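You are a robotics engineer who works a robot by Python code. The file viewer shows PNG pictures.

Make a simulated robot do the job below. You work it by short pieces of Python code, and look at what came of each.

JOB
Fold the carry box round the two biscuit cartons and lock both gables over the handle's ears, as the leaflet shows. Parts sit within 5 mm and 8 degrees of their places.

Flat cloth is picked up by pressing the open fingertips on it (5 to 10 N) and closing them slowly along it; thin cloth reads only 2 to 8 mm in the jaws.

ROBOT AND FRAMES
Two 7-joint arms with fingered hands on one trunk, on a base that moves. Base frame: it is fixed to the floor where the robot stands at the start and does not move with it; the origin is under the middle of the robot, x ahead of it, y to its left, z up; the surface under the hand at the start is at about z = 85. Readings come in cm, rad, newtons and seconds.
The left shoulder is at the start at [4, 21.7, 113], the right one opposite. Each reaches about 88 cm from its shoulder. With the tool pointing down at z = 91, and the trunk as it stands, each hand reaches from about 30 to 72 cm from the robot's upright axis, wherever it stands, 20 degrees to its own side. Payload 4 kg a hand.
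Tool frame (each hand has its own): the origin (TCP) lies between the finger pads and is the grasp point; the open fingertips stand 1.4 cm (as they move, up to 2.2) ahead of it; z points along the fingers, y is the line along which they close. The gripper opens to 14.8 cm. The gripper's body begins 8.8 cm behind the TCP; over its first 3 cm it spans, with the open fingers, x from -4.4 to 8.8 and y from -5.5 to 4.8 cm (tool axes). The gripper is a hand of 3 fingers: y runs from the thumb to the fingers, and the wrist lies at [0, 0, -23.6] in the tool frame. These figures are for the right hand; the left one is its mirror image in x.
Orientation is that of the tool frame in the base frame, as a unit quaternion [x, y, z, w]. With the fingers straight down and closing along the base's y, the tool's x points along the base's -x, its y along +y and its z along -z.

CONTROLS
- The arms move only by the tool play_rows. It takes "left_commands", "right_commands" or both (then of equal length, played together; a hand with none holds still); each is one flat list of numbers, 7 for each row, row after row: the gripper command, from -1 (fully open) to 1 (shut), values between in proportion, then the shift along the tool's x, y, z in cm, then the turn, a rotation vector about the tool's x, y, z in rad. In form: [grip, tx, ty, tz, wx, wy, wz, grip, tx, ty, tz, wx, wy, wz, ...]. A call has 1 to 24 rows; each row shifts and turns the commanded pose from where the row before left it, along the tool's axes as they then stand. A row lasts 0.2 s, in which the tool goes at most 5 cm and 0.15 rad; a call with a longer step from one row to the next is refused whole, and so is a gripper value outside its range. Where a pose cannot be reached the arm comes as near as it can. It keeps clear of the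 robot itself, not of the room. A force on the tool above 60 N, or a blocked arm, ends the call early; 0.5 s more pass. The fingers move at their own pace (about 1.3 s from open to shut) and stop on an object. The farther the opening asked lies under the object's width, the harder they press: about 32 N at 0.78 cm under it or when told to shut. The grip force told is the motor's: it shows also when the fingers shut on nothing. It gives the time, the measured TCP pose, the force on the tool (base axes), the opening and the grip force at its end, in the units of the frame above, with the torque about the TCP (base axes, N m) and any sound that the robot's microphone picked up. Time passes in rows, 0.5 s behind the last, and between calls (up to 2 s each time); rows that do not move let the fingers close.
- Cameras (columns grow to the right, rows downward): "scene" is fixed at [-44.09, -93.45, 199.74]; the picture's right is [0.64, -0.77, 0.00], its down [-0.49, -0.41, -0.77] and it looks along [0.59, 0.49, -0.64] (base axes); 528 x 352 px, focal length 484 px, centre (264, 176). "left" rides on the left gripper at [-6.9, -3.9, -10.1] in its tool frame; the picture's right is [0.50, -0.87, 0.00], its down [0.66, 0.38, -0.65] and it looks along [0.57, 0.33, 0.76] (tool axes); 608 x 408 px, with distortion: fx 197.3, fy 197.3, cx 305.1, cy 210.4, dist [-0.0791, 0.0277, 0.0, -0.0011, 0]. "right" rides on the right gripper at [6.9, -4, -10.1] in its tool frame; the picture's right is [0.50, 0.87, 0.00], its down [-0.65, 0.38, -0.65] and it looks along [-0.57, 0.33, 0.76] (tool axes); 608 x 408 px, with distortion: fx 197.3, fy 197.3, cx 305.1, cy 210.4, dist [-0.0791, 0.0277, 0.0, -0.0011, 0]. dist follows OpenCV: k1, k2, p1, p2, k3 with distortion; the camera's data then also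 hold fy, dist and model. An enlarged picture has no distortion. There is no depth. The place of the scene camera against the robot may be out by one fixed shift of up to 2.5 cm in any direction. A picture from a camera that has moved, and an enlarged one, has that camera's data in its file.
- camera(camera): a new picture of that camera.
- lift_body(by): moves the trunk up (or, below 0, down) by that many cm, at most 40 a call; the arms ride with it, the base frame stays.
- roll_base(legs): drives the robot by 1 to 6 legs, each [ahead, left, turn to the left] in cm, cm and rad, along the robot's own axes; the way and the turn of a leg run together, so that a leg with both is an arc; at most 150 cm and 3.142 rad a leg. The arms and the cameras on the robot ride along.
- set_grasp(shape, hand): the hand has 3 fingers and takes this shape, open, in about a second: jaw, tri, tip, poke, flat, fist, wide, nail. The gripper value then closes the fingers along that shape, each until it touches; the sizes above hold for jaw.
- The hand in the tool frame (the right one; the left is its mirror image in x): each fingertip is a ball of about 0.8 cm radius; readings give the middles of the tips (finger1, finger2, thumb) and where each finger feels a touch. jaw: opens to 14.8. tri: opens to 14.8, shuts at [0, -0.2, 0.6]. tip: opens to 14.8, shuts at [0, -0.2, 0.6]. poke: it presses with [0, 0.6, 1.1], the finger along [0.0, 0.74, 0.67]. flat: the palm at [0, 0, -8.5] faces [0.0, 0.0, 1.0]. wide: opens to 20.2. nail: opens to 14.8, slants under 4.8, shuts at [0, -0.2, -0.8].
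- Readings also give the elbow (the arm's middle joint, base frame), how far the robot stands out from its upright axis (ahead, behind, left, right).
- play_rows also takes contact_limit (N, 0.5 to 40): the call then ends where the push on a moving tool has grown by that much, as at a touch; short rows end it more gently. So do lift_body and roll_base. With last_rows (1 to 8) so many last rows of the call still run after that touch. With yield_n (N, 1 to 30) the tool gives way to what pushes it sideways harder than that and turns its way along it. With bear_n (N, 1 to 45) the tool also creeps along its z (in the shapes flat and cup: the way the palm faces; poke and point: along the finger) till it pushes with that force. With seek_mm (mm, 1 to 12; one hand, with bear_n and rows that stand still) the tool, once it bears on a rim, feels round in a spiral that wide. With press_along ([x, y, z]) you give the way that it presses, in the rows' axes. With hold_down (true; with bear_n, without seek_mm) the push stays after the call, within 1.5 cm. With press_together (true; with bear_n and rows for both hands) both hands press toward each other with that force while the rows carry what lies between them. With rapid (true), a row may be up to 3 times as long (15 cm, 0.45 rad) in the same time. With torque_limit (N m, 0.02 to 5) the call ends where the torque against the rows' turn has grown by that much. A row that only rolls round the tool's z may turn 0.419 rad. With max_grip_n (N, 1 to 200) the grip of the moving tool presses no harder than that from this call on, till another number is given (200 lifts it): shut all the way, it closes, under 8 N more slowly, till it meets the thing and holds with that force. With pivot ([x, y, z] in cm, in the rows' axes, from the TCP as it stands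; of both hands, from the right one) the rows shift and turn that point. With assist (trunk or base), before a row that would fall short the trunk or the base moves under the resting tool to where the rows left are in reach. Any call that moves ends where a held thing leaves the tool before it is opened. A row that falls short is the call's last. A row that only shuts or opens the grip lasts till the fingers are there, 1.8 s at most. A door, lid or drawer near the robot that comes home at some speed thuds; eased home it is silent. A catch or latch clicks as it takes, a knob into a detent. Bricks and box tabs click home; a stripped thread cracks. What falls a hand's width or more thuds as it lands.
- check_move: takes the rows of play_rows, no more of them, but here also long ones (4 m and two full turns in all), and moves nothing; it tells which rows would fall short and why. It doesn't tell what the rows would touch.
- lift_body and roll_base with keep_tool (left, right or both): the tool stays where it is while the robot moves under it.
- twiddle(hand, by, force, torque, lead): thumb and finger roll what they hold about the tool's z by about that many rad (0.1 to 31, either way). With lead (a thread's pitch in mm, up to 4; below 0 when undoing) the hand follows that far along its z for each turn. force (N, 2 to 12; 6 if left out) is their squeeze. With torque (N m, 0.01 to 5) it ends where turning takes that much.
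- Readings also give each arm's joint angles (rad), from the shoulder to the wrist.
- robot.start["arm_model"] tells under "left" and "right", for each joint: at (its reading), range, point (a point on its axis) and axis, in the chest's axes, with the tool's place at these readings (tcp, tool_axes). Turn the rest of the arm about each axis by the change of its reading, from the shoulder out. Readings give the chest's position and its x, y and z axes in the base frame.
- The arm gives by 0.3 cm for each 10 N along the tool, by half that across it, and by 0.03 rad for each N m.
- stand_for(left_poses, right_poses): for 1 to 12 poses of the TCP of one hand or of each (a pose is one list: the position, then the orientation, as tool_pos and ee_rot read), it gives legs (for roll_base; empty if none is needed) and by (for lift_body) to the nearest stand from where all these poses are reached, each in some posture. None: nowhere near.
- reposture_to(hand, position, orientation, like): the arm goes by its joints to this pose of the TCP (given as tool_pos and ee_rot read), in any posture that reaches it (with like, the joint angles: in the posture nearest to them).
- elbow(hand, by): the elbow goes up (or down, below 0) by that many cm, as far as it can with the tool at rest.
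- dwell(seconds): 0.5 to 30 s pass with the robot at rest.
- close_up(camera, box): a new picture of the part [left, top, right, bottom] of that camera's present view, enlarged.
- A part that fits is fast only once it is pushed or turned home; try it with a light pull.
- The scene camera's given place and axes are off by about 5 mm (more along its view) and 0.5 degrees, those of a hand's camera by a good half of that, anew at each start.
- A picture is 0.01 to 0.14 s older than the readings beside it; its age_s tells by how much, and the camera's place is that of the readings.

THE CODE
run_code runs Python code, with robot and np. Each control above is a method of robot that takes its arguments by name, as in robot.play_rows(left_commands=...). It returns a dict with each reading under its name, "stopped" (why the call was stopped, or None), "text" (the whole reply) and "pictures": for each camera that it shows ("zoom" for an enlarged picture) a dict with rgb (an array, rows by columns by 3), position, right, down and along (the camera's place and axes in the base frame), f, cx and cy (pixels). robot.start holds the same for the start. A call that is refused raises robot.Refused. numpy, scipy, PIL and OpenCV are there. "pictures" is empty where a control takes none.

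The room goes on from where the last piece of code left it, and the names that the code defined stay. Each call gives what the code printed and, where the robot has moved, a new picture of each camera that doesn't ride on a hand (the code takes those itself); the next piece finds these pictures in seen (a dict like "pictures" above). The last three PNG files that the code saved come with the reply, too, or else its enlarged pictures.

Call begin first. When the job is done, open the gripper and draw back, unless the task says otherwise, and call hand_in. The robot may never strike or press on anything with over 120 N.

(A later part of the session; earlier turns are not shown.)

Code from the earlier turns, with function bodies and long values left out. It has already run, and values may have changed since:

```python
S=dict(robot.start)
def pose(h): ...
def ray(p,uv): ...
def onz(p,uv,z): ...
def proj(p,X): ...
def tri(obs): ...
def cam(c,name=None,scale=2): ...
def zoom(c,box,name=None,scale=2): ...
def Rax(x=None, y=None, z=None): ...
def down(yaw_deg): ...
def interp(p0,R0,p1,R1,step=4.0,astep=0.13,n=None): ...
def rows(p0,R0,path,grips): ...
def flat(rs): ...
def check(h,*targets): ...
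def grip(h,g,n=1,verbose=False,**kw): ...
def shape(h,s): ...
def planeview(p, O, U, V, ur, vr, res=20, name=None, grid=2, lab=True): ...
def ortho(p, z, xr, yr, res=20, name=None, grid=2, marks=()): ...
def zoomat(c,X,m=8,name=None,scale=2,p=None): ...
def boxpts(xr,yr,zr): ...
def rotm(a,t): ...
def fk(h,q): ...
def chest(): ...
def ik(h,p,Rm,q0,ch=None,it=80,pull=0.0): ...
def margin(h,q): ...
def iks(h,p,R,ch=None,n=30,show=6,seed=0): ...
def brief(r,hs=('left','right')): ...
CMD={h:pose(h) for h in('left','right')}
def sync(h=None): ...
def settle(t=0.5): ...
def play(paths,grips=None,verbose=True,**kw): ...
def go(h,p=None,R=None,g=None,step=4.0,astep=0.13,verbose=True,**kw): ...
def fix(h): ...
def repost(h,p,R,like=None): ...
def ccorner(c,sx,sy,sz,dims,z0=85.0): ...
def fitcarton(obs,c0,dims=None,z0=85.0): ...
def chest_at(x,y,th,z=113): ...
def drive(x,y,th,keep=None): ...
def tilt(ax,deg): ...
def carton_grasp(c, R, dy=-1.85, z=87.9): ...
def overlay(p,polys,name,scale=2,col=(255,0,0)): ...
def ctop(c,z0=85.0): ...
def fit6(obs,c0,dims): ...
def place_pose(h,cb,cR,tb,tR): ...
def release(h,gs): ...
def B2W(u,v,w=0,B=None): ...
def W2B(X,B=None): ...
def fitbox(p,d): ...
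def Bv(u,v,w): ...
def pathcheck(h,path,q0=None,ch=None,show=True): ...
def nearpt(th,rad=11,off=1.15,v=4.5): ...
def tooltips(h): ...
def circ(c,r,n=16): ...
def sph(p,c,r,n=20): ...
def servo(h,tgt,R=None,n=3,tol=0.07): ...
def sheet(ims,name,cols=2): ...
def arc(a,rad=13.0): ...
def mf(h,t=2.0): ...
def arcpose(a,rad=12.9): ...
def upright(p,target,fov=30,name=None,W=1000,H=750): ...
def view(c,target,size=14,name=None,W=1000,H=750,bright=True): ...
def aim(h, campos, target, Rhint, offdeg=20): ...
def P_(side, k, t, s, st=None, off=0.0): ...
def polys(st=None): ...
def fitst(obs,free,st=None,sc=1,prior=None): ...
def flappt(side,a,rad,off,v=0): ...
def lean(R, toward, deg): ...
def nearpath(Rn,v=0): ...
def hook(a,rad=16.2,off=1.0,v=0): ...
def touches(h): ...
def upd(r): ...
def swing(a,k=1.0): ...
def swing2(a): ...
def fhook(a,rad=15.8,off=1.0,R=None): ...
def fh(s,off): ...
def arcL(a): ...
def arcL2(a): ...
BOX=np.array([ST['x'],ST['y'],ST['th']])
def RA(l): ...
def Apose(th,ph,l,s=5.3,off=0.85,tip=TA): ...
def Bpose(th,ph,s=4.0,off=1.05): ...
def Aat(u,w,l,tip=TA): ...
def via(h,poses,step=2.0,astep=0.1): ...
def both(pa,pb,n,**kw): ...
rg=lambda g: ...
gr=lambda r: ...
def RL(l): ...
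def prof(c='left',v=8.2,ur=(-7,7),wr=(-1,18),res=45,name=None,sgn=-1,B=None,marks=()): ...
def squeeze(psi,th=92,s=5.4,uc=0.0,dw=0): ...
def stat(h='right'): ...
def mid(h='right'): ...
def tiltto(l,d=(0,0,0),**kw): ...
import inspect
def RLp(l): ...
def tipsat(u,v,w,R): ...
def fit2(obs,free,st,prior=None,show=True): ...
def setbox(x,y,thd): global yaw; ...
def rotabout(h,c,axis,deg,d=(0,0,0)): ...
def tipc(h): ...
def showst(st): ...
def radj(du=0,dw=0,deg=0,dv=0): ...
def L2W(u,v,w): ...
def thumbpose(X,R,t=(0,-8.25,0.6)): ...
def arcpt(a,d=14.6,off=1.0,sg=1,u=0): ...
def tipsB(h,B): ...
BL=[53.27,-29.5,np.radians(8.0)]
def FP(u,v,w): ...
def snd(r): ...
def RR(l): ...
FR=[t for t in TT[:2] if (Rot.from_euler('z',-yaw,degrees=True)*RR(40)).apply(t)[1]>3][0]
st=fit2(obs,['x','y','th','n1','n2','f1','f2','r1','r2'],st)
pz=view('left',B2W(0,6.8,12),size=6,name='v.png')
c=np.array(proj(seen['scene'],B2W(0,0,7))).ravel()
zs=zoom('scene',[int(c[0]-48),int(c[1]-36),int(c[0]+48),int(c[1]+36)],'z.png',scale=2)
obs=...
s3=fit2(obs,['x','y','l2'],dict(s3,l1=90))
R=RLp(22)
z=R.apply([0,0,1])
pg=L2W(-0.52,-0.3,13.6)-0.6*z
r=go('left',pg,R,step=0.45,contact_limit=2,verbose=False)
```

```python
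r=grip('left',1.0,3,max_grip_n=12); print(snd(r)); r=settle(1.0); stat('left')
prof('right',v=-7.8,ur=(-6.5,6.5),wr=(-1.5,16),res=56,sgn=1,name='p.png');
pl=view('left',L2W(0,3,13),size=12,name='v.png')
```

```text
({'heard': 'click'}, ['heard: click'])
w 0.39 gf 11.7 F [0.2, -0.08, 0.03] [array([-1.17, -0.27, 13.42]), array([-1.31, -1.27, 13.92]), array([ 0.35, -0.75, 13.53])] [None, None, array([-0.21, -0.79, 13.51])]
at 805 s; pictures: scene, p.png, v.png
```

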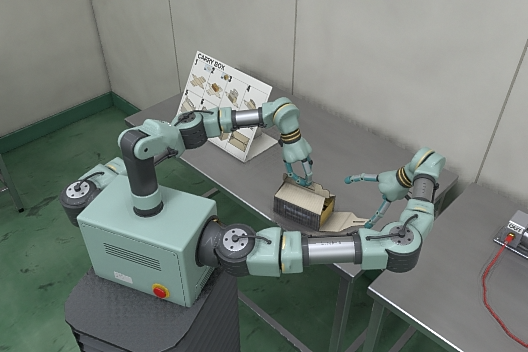

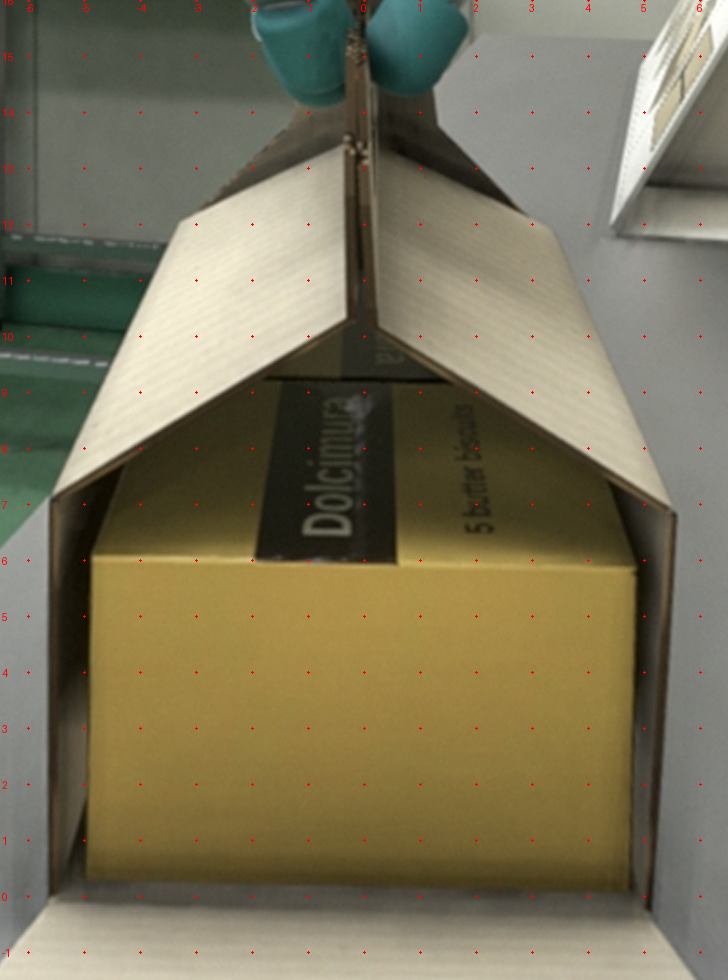

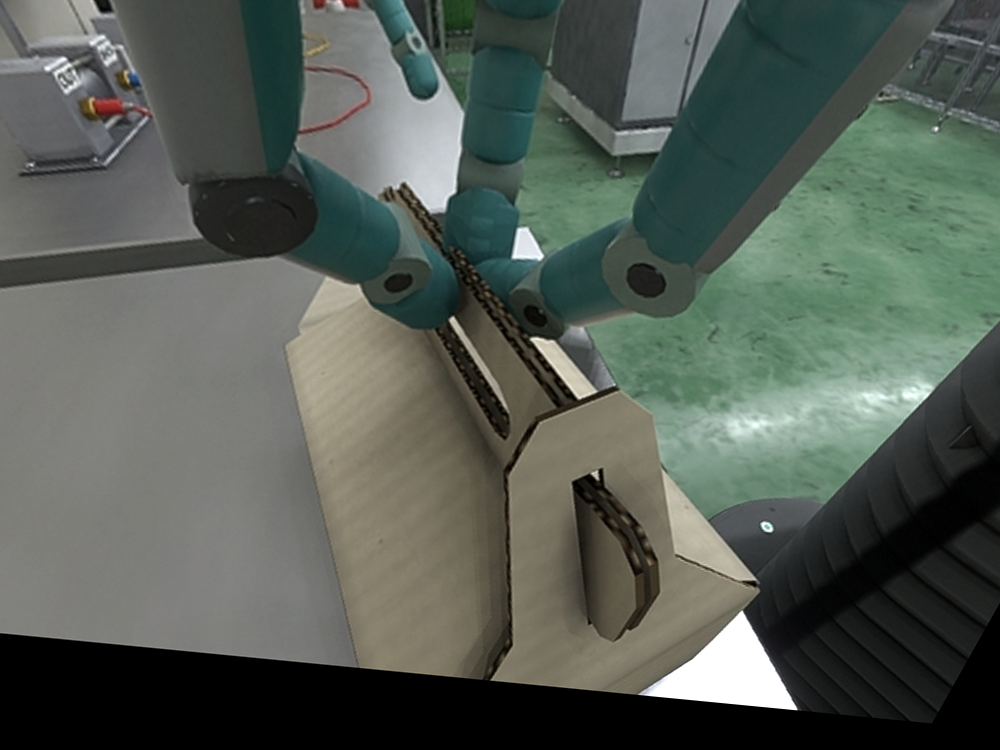

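```python
def ladj(du=0,dw=0,deg=0,dv=0):
    c=tipc('left')
    p,R=rotabout('left',c,Bv(0,1,0),deg,Bv(du,dv,dw))
    r=go('left',p,R,step=0.15,astep=0.02,verbose=False); print(snd(r)); r=settle(0.6); stat('left')
ladj(0,-0.15,-2.5)
prof('right',v=-7.8,ur=(-6.5,6.5),wr=(-1.5,16),res=56,sgn=1,name='p.png');
```

```text
({}, [])
w 0.39 gf 12.1 F [0.47, -0.01, 0.0] [array([-1.32, -0.36, 13.37]), array([-1.39, -1.29, 13.93]), array([ 0.28, -0.76, 13.62])] [None, None, array([-0.31, -0.7 , 13.64])]
at 807 s; pictures: scene, p.png
```

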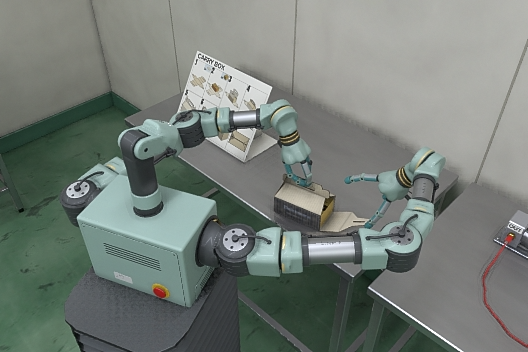

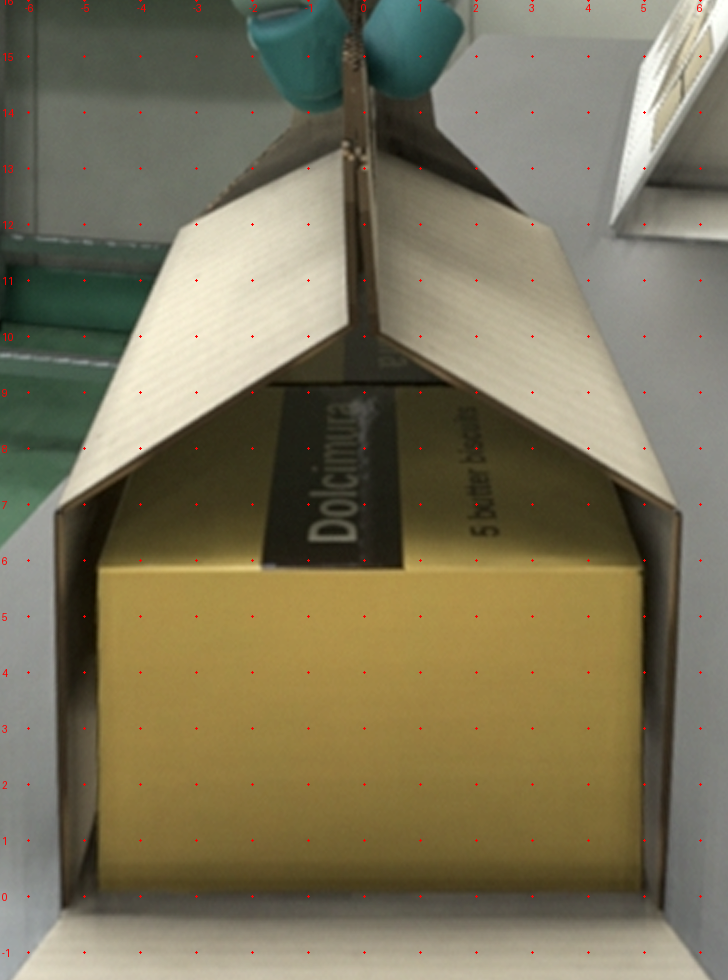

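```python
R=RR(55)
def TP(u,v,w): return thumbpose(B2W(u,v,w),RR(55))
go('right',B2W(-2,-25,16),RR(42),step=2,verbose=False)
go('right',*TP(0.1,-27.5,9.5),step=1.5,verbose=False)
r=go('right',*TP(0.1,-26.8,4.3),step=0.8,contact_limit=3,verbose=False); print(r['stopped']); settle(0.5); print(tipsB('right',BOX))
view('right',B2W(0,-21,5),size=20,name='v0.png');
r=go('right',*TP(0.1,-22.3,4.5),step=0.5,contact_limit=2,verbose=False); print(r['stopped']); settle(0.5); print(tipsB('right',BOX)); stat('right')
zoom('scene',[300,170,396,242],'z.png',scale=2);
```

```text
None
[array([-14.08, -27.07,   4.44]), array([ -7.03, -19.96,  14.49]), array([  0.11, -26.95,   4.48])]
None
[array([-13.94, -22.57,   4.67]), array([ -6.88, -15.46,  14.72]), array([  0.26, -22.44,   4.71])]
w 14.71 gf 0.1 F [0.04, -0.28, -0.05] [array([-13.94, -22.57,   4.67]), array([ -6.88, -15.46,  14.72]), array([  0.26, -22.44,   4.71])] []
at 816 s; pictures: scene, v0.png, z.png
```

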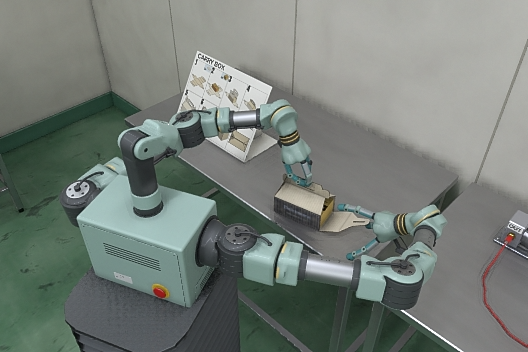

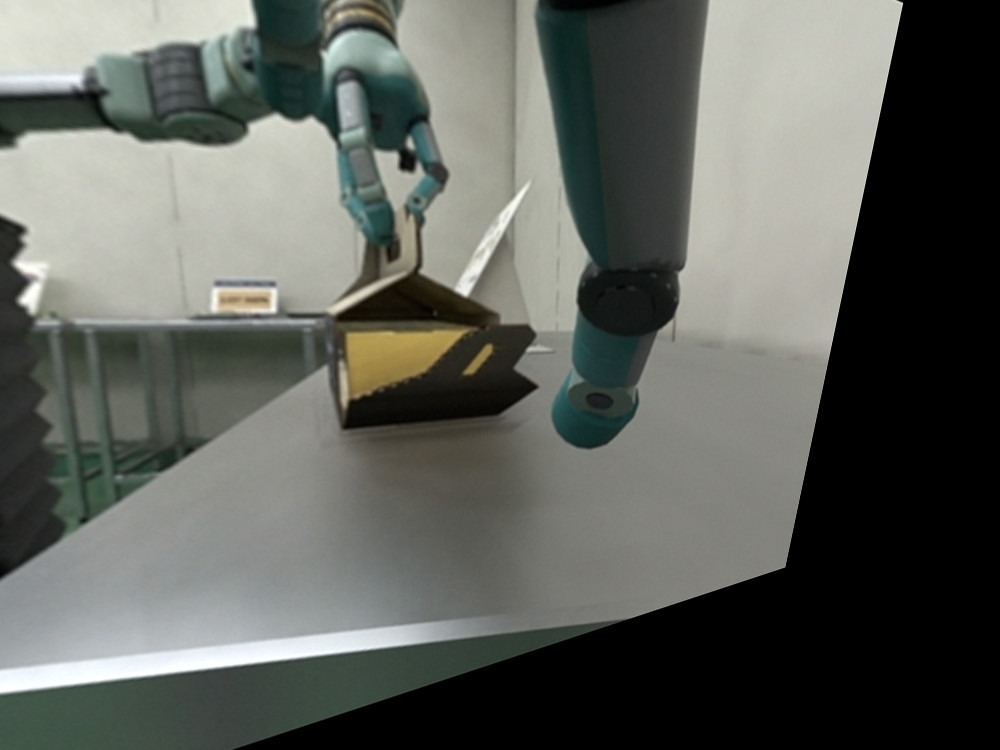

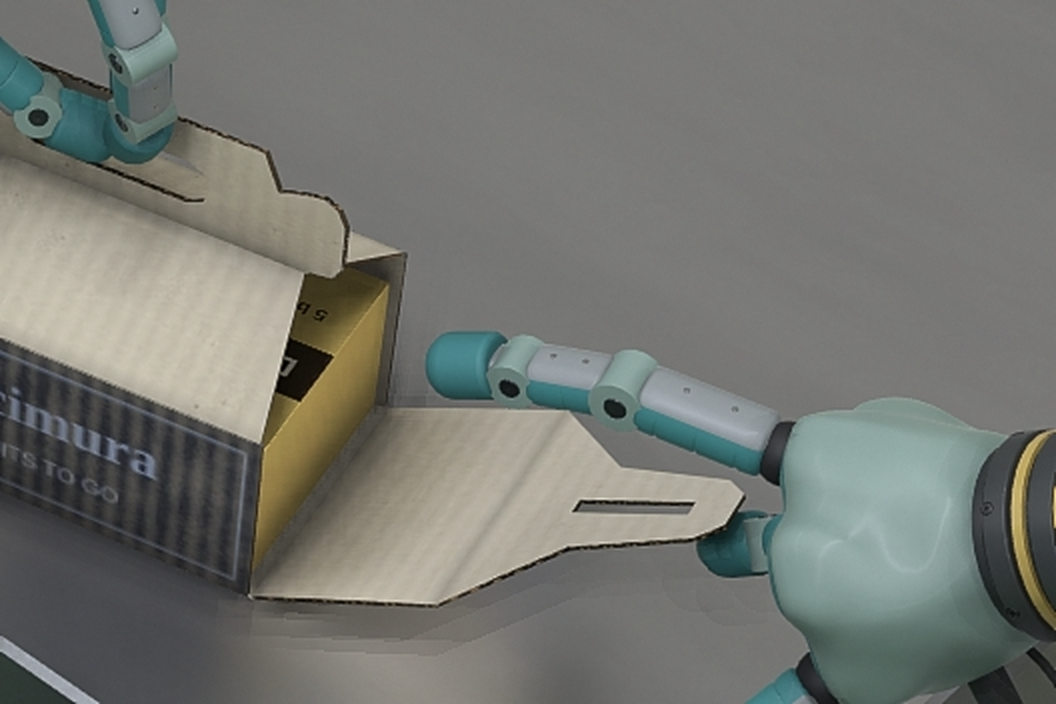

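```python
path=[TP(*arcpt(a,d=14.3,off=1.1,sg=-1,u=0.0)) for a in np.arange(25,56,2.0)]
r=play({'right':path},verbose=False,contact_limit=4); print(r['stopped'],snd(r)); settle(0.5); stat('right'); stat('left')
view('right',B2W(0,-12,9),size=24,name='v0.png');
if not r['stopped']:
    path=[TP(*arcpt(a,d=14.3,off=1.1,sg=-1,u=0.0)) for a in np.arange(57,86,2.0)]
    r=play({'right':path},verbose=False,contact_limit=4); print(r['stopped'],snd(r)); settle(0.5); stat('right'); stat('left')
view('right',B2W(0,-9,9),size=22,name='v.png');
zoom('scene',[270,150,366,222],'z.png',scale=2);
```

```text
None ({}, [])
w 14.71 gf 0.1 F [-0.28, -0.25, -0.63] [array([-14.23, -17.9 ,  11.25]), array([ -7.18, -10.77,  21.3 ]), array([ -0.03, -17.78,  11.31])] []
w 0.36 gf 11.9 F [-0.21, 0.03, -0.07] [array([-1.23, -0.24, 13.4 ]), array([-1.2 , -1.34, 13.94]), array([ 0.22, -0.79, 13.65])] [None, None, array([-0.29, -0.73, 13.61])]
None ({}, [])
w 14.71 gf 0.1 F [-0.06, 0.1, 0.19] [array([-14.31, -11.15,  14.34]), array([-7.26, -4.03, 24.39]), array([ -0.11, -11.03,  14.4 ])] []
w 0.36 gf 11.9 F [-0.57, 0.17, -0.07] [array([-1.23, -0.24, 13.39]), array([-1.2 , -1.34, 13.93]), array([ 0.22, -0.79, 13.64])] [None, None, array([-0.27, -0.74, 13.65])]
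at 824 s; pictures: scene, v0.png, v.png, z.png
```

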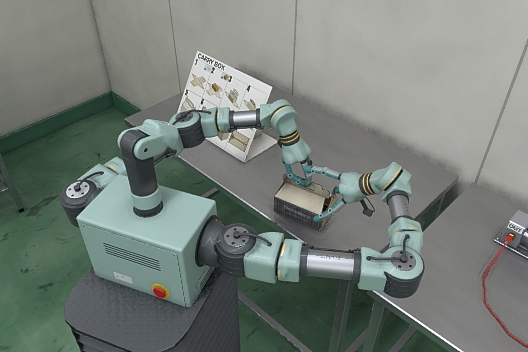

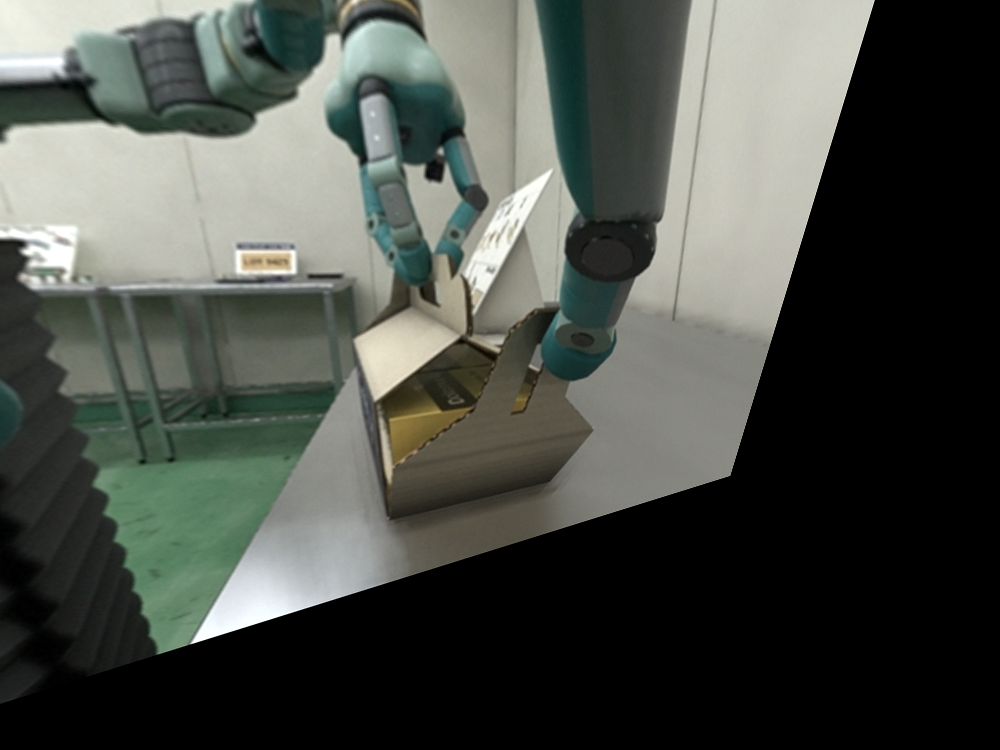

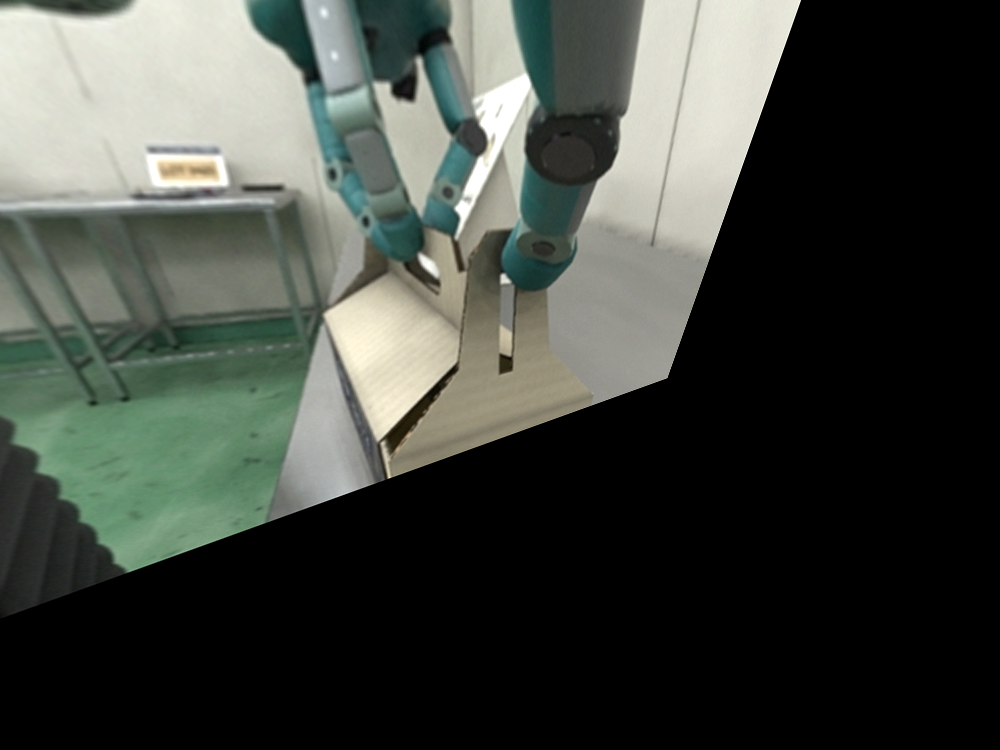

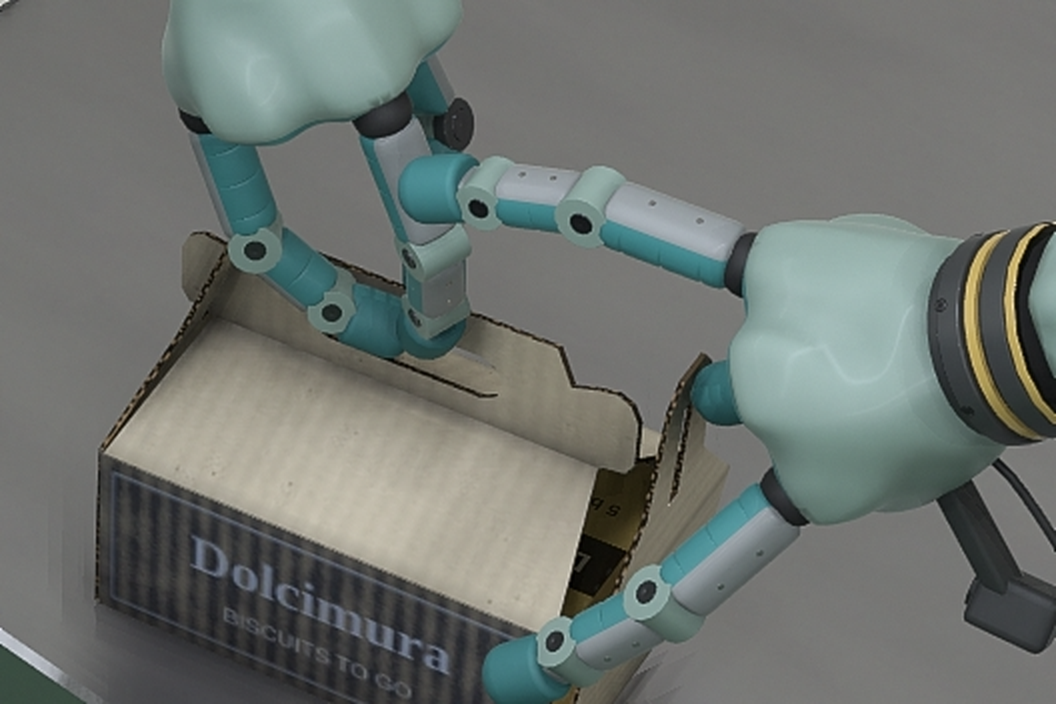

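```python
path=[TP(*arcpt(a,d=14.3,off=1.1,sg=-1)) for a in np.arange(82,47,-4.0)]
r=play({'right':path},verbose=False); print(r['stopped'])
p,_=CMD['right']
go('right',p+Bv(0,-3,4),step=1.5,verbose=False)
def FPR(u,v,w): return thumbpose(B2W(u,v,w),RR(39),FR)
go('right',*FPR(0,-22.5,14),step=1.5,verbose=False); settle(0.5); print(tipsB('right',BOX)); stat('left')
pr=view('right',B2W(0,-10,8),size=22,name='v.png');
zs=zoom('scene',[290,160,386,232],'z.png',scale=2);
```

```text
None
[array([ -6.95, -32.31,   6.58]), array([  0.08, -22.71,  14.3 ]), array([  7.24, -32.16,   6.6 ])]
w 0.36 gf 12.1 F [0.3, -0.08, -0.19] [array([-1.22, -0.24, 13.4 ]), array([-1.19, -1.34, 13.94]), array([ 0.23, -0.8 , 13.65])] [None, None, array([-0.29, -0.79, 13.63])]
at 831 s; pictures: scene, v.png, z.png
```

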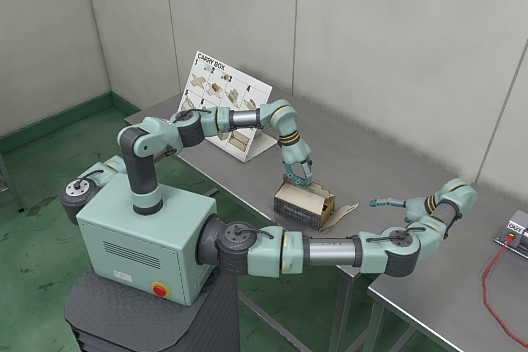

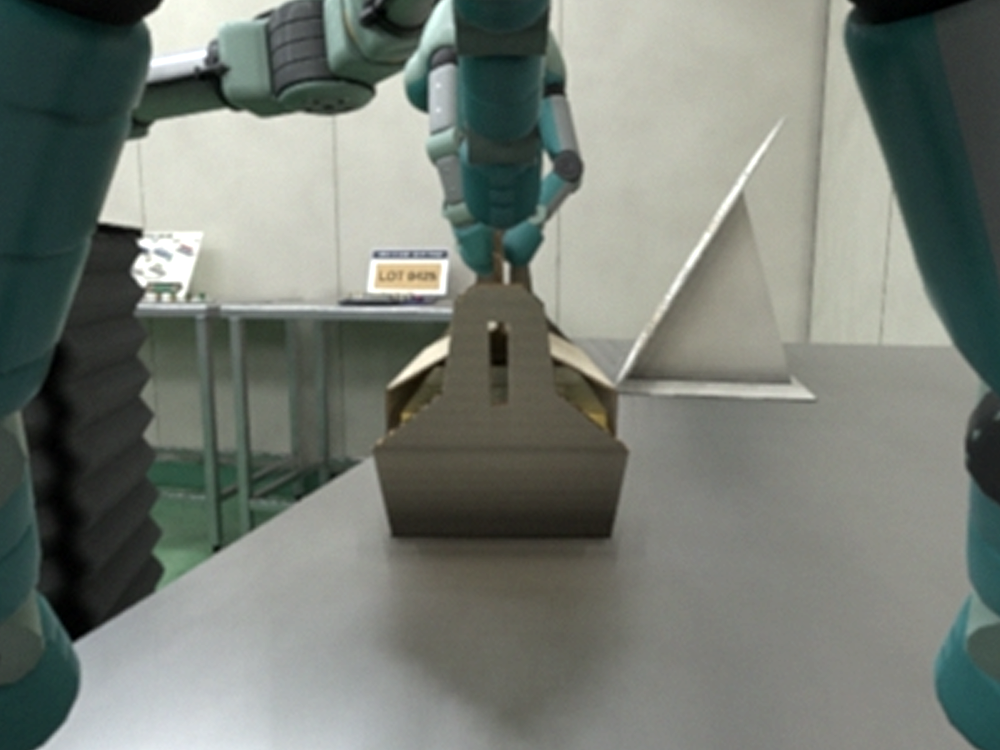

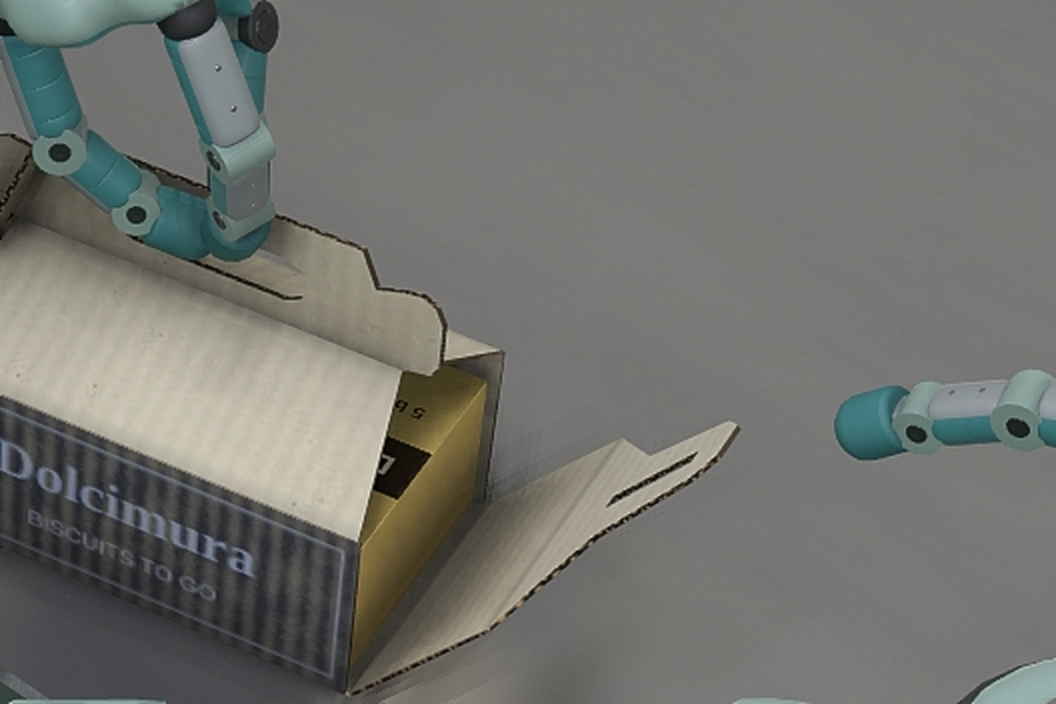

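```python
obs=[(pr,('r',1,-5.22,0),(392,536)),(pr,('r',1,5.22,0),(611,537)),(pr,('r',2,-5.22,0),(374,449)),(pr,('r',2,5.22,0),(628,450)),(pr,('r',2,0,2.72),(499,404)),(pr,('r',2,0,6.9),(498,321)),(pr,('r',2,0,8.4),(497,283))]
s2=fit2(obs,['x','y','th','r1','r2'],dict(st,r1=52),prior=dict(th=(np.radians(7.85),0.01)))
print([W2B(P_('r',2,0,s,s2)).round(2) for s in (0,2.72,6.9,8.4)])
r=go('right',*FPR(0,-20.8,10.6),step=0.8,contact_limit=3,verbose=False); print(r['stopped']); settle(0.5); print(tipsB('right',BOX))
path=[FPR(0,-20.0,10.4),FPR(0,-19.3,10.3)]+[FPR(*arcpt(a,d=14.4,off=1.15,sg=-1)) for a in np.arange(50,68,2.0)]
r=play({'right':path},verbose=False,contact_limit=3); print(r['stopped']); settle(0.5); print(tipsB('right',BOX)); stat('right')
view('right',B2W(0,-10,10),size=16,name='v.png');
```

```text
{'x': 53.54, 'y': -28.65, 'th': np.float64(7.16), 'r1': 49.92, 'r2': 3.77} rms 0.81 [ 1. -0. -0. -0. -2.  0.  0.  0.  0. -0.  0. -1.  1.  1. -1.]
[array([  0.01, -12.77,   5.32]), array([ -0.01, -14.38,   7.51]), array([ -0.04, -16.86,  10.88]), array([ -0.05, -17.75,  12.09])]
None
[array([ -6.95, -30.69,   3.05]), array([  0.08, -21.09,  10.77]), array([  7.24, -30.54,   3.07])]
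None
[array([ -6.84, -25.23,   5.19]), array([  0.18, -15.64,  12.94]), array([  7.35, -25.08,   5.24])]
w 14.71 gf 0.1 F [-0.11, 0.13, 0.23] [array([ -6.84, -25.23,   5.19]), array([  0.18, -15.64,  12.94]), array([  7.35, -25.08,   5.24])] []
at 837 s; pictures: scene, v.png
```

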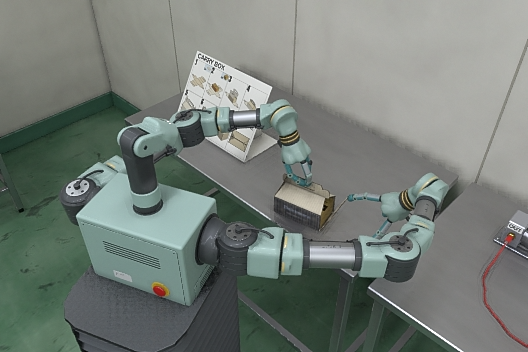

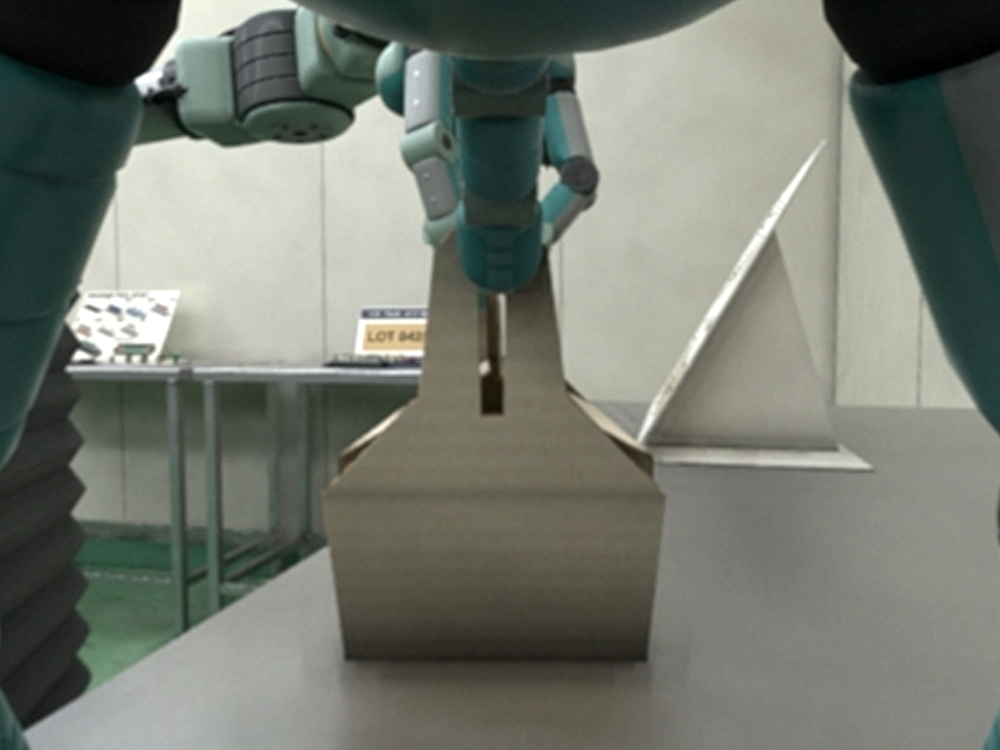

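```python
path=[FPR(*arcpt(a,d=14.4+0.15*min(1,(a-66)/10),off=1.1,sg=-1,u=-0.2)) for a in np.arange(68,87,2.0)]
r=play({'right':path},verbose=False,contact_limit=3); print(r['stopped'],snd(r)); settle(0.5); print(tipsB('right',BOX)); stat('right'); stat('left')
view('right',B2W(0,-9,11.5),size=7,name='v.png');
zs=zoom('scene',[280,160,352,214],'z.png',scale=2);
```

```text
None ({}, [])
[array([ -7.16, -20.51,   7.09]), array([ -0.14, -10.9 ,  14.82]), array([  7.03, -20.35,   7.12])]
w 14.71 gf 0.0 F [-0.42, 0.19, -0.31] [array([ -7.16, -20.51,   7.09]), array([ -0.14, -10.9 ,  14.82]), array([  7.03, -20.35,   7.12])] []
w 0.36 gf 12.0 F [0.07, 0.65, -0.11] [array([-1.22, -0.24, 13.4 ]), array([-1.19, -1.34, 13.94]), array([ 0.23, -0.8 , 13.65])] [None, None, array([-0.32, -0.75, 13.66])]
at 840 s; pictures: scene, v.png, z.png
```

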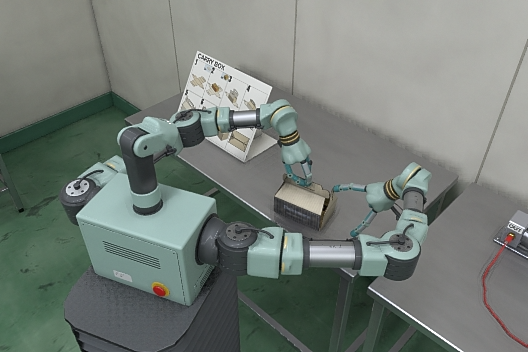

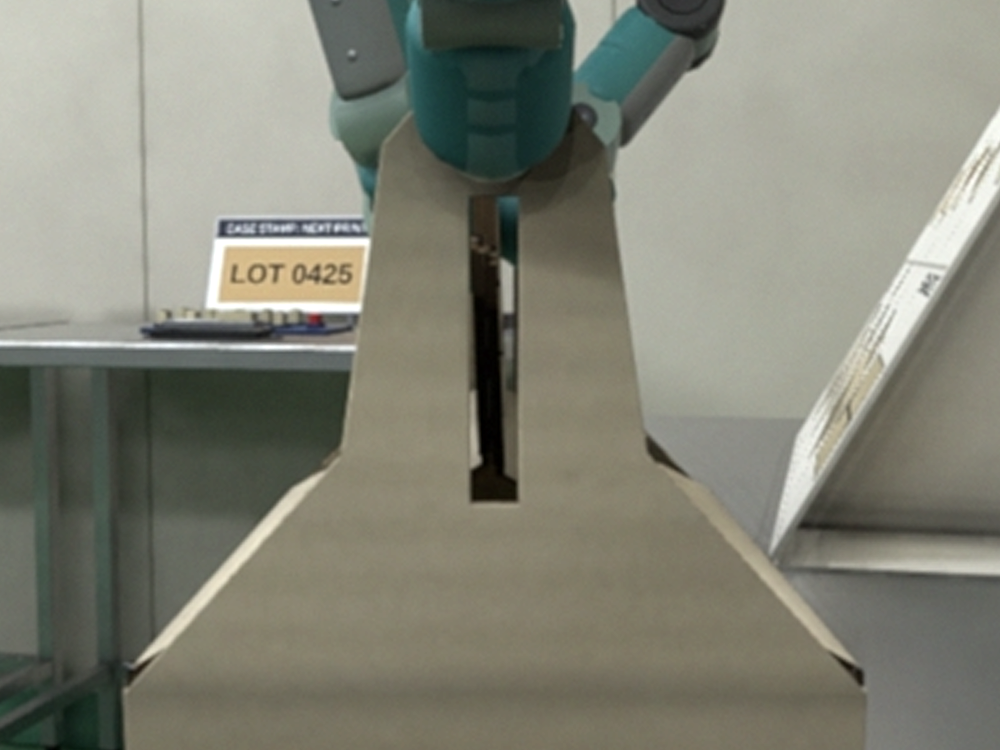

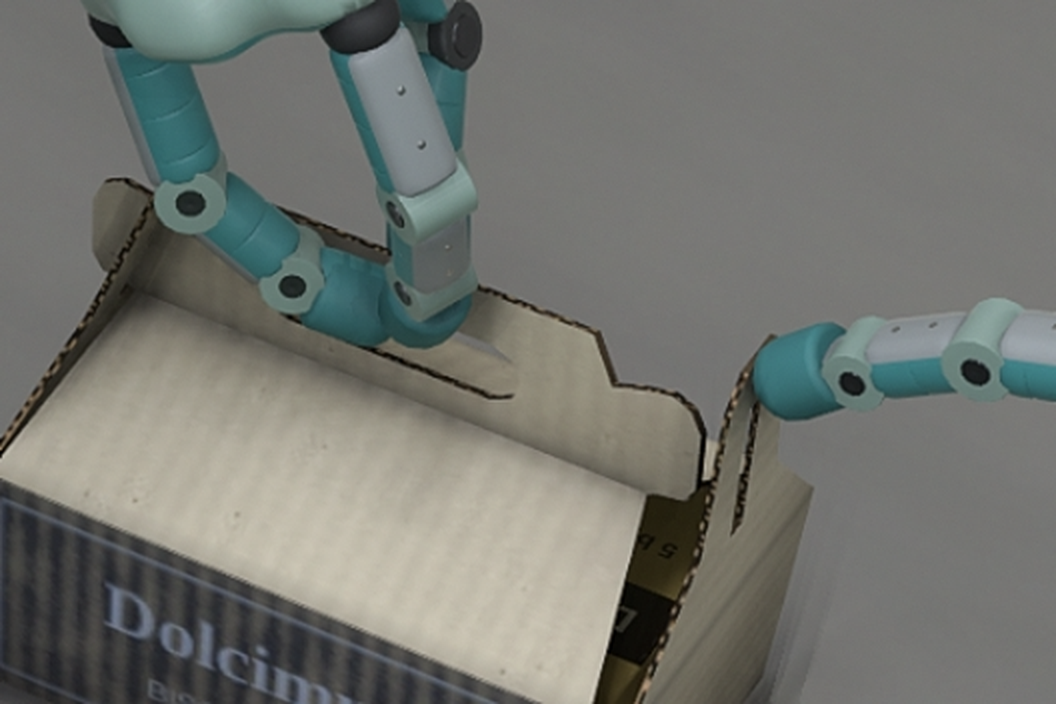

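```python
ladj(0.1,-0.05,2.0)
view('right',B2W(0,-9,11.5),size=7,name='v.png');
view('right',B2W(0,-9,7),size=16,name='v2.png');
```

```text
({}, [])
w 0.36 gf 12.5 F [-0.33, 0.21, 1.49] [array([-1.07, -0.34, 13.42]), array([-1.1 , -1.27, 13.91]), array([ 0.44, -0.82, 13.53])] [None, None, array([-0.06, -0.73, 13.49])]
at 842 s; pictures: scene, v.png, v2.png
```

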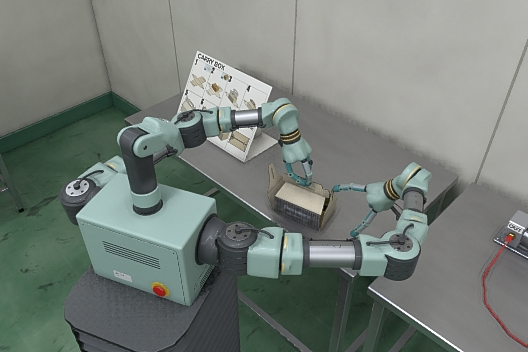

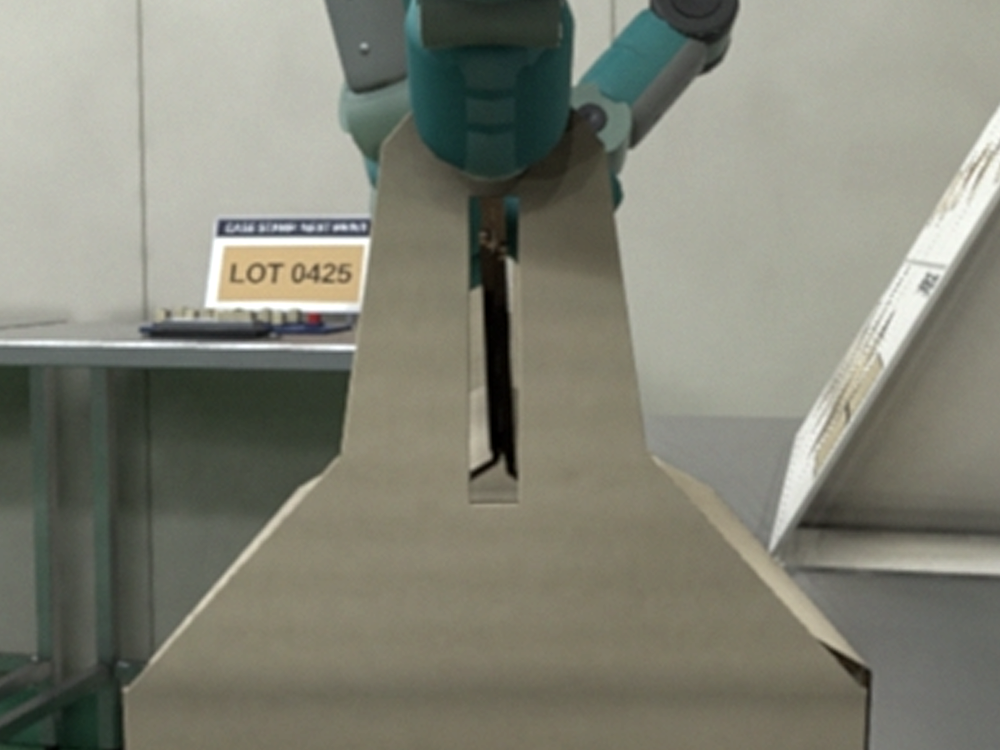

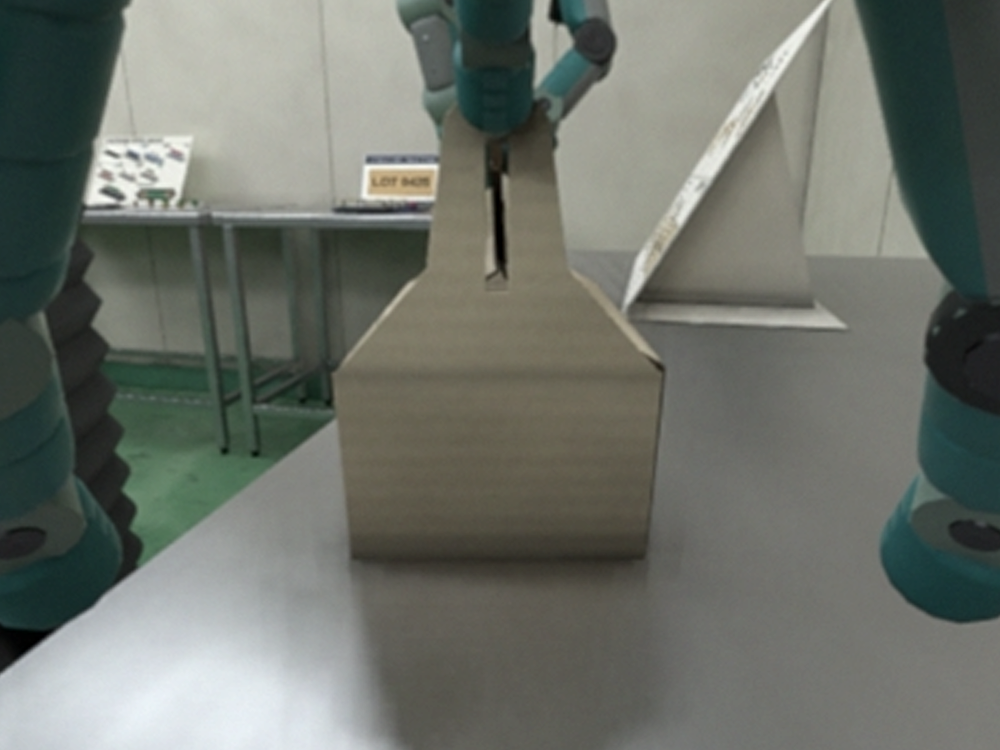

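```python
zs=zoom('scene',[250,150,346,222],'z.png',scale=2);
pl=view('left',B2W(0,8,10),size=18,name='v.png')
print(S['text'][:1500])
```

```text
time_s: 841.7
left_tool_pos: [52.8, -29.65, 99.24]
left_ee_rot: [0.738, -0.647, 0.148, 0.12]
left_wrist_force: [-0.7, 0.6, 1.8]
left_mean force: [-0.33, 0.21, 1.49]
left_moment: [0.02, 0.0, -0.03]
left_grip_width: 0.36
left_grip_force: 12.5
left_shape: jaw
left_fingertips: [[-0.45, 0.38, 0.53], [0.59, 0.4, 0.43], [0.02, -1.14, 0.63]]
left_touch: [-, -, [-0.07, -0.63, 0.63]]
left_joint angles: [1.679, -0.278, -1.457, 0.93, -1.84, 1.627, 0.532]
left_elbow: [31.2, -1.13, 117.94]
right_tool_pos: [55.72, -46.45, 95.29]
right_ee_rot: [-0.53, 0.779, 0.3, 0.148]
right_wrist_force: [0.3, -1.0, 0.2]
right_mean force: [-0.44, -0.08, -0.07]
right_moment: [-0.01, -0.01, -0.03]
right_grip_width: 14.71
right_grip_force: 0.0
right_shape: jaw
right_fingertips: [[7.11, 4.1, 0.54], [-7.08, 4.04, 0.59], [0.01, -8.19, 0.6]]
right_joint angles: [1.501, 1.321, -1.47, 1.435, -1.45, 1.686, 0.251]
right_elbow: [30.8, -69.86, 113.23]
trunk travel left (down, up): [-30.7, 19.8]
robot x, y, heading: [-1.8, -21.57, 0.32]
stands out: [57.6, 27.6, 28.1, 63.5]
chest position: [-1.55, -21.74, 113.58]
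chest axes: [[0.9488, 0.3159, -0.0042], [-0.3159, 0.9488, 0.003], [0.0049, -0.0016, 1.0]]
at 842 s; pictures: z.png, v.png
```

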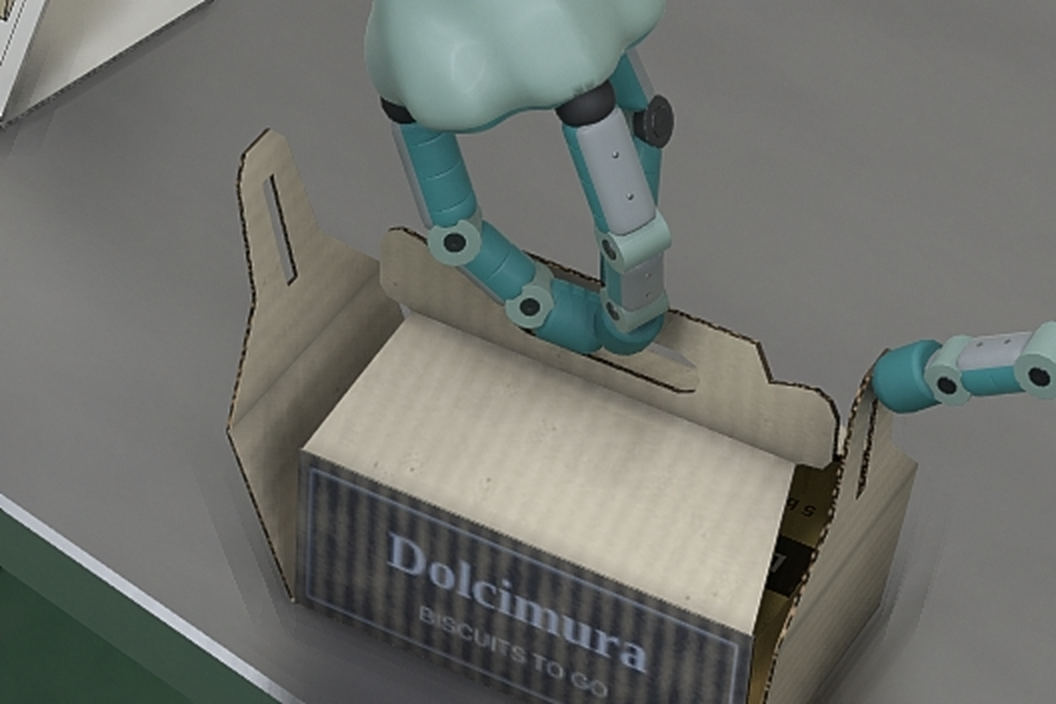

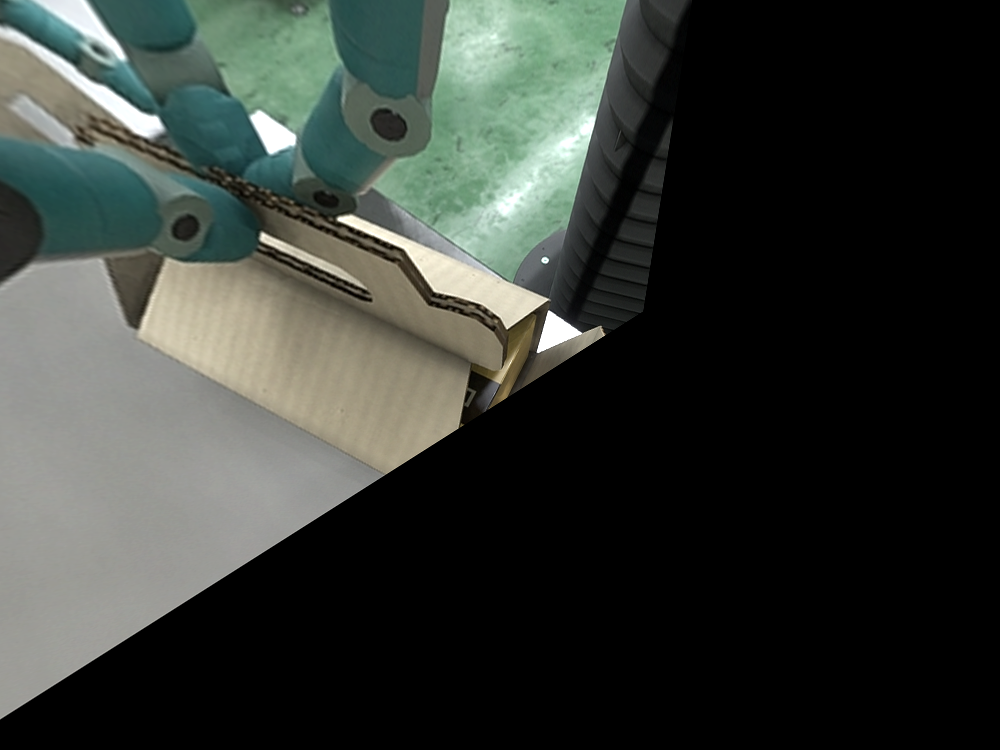

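```python
ladj(0.0,0.2,2.5)
view('right',B2W(0,-9,11.5),size=7,name='v.png');
view('right',B2W(0,-9,7),size=16,name='v2.png');
```

```text
({}, [])
w 0.36 gf 11.7 F [-0.12, 0.31, 0.87] [array([-1.01, -0.36, 13.56]), array([-1.01, -1.29, 14.05]), array([ 0.51, -0.84, 13.59])] [None, None, array([-0.01, -0.82, 13.58])]
at 844 s; pictures: scene, v.png, v2.png
```

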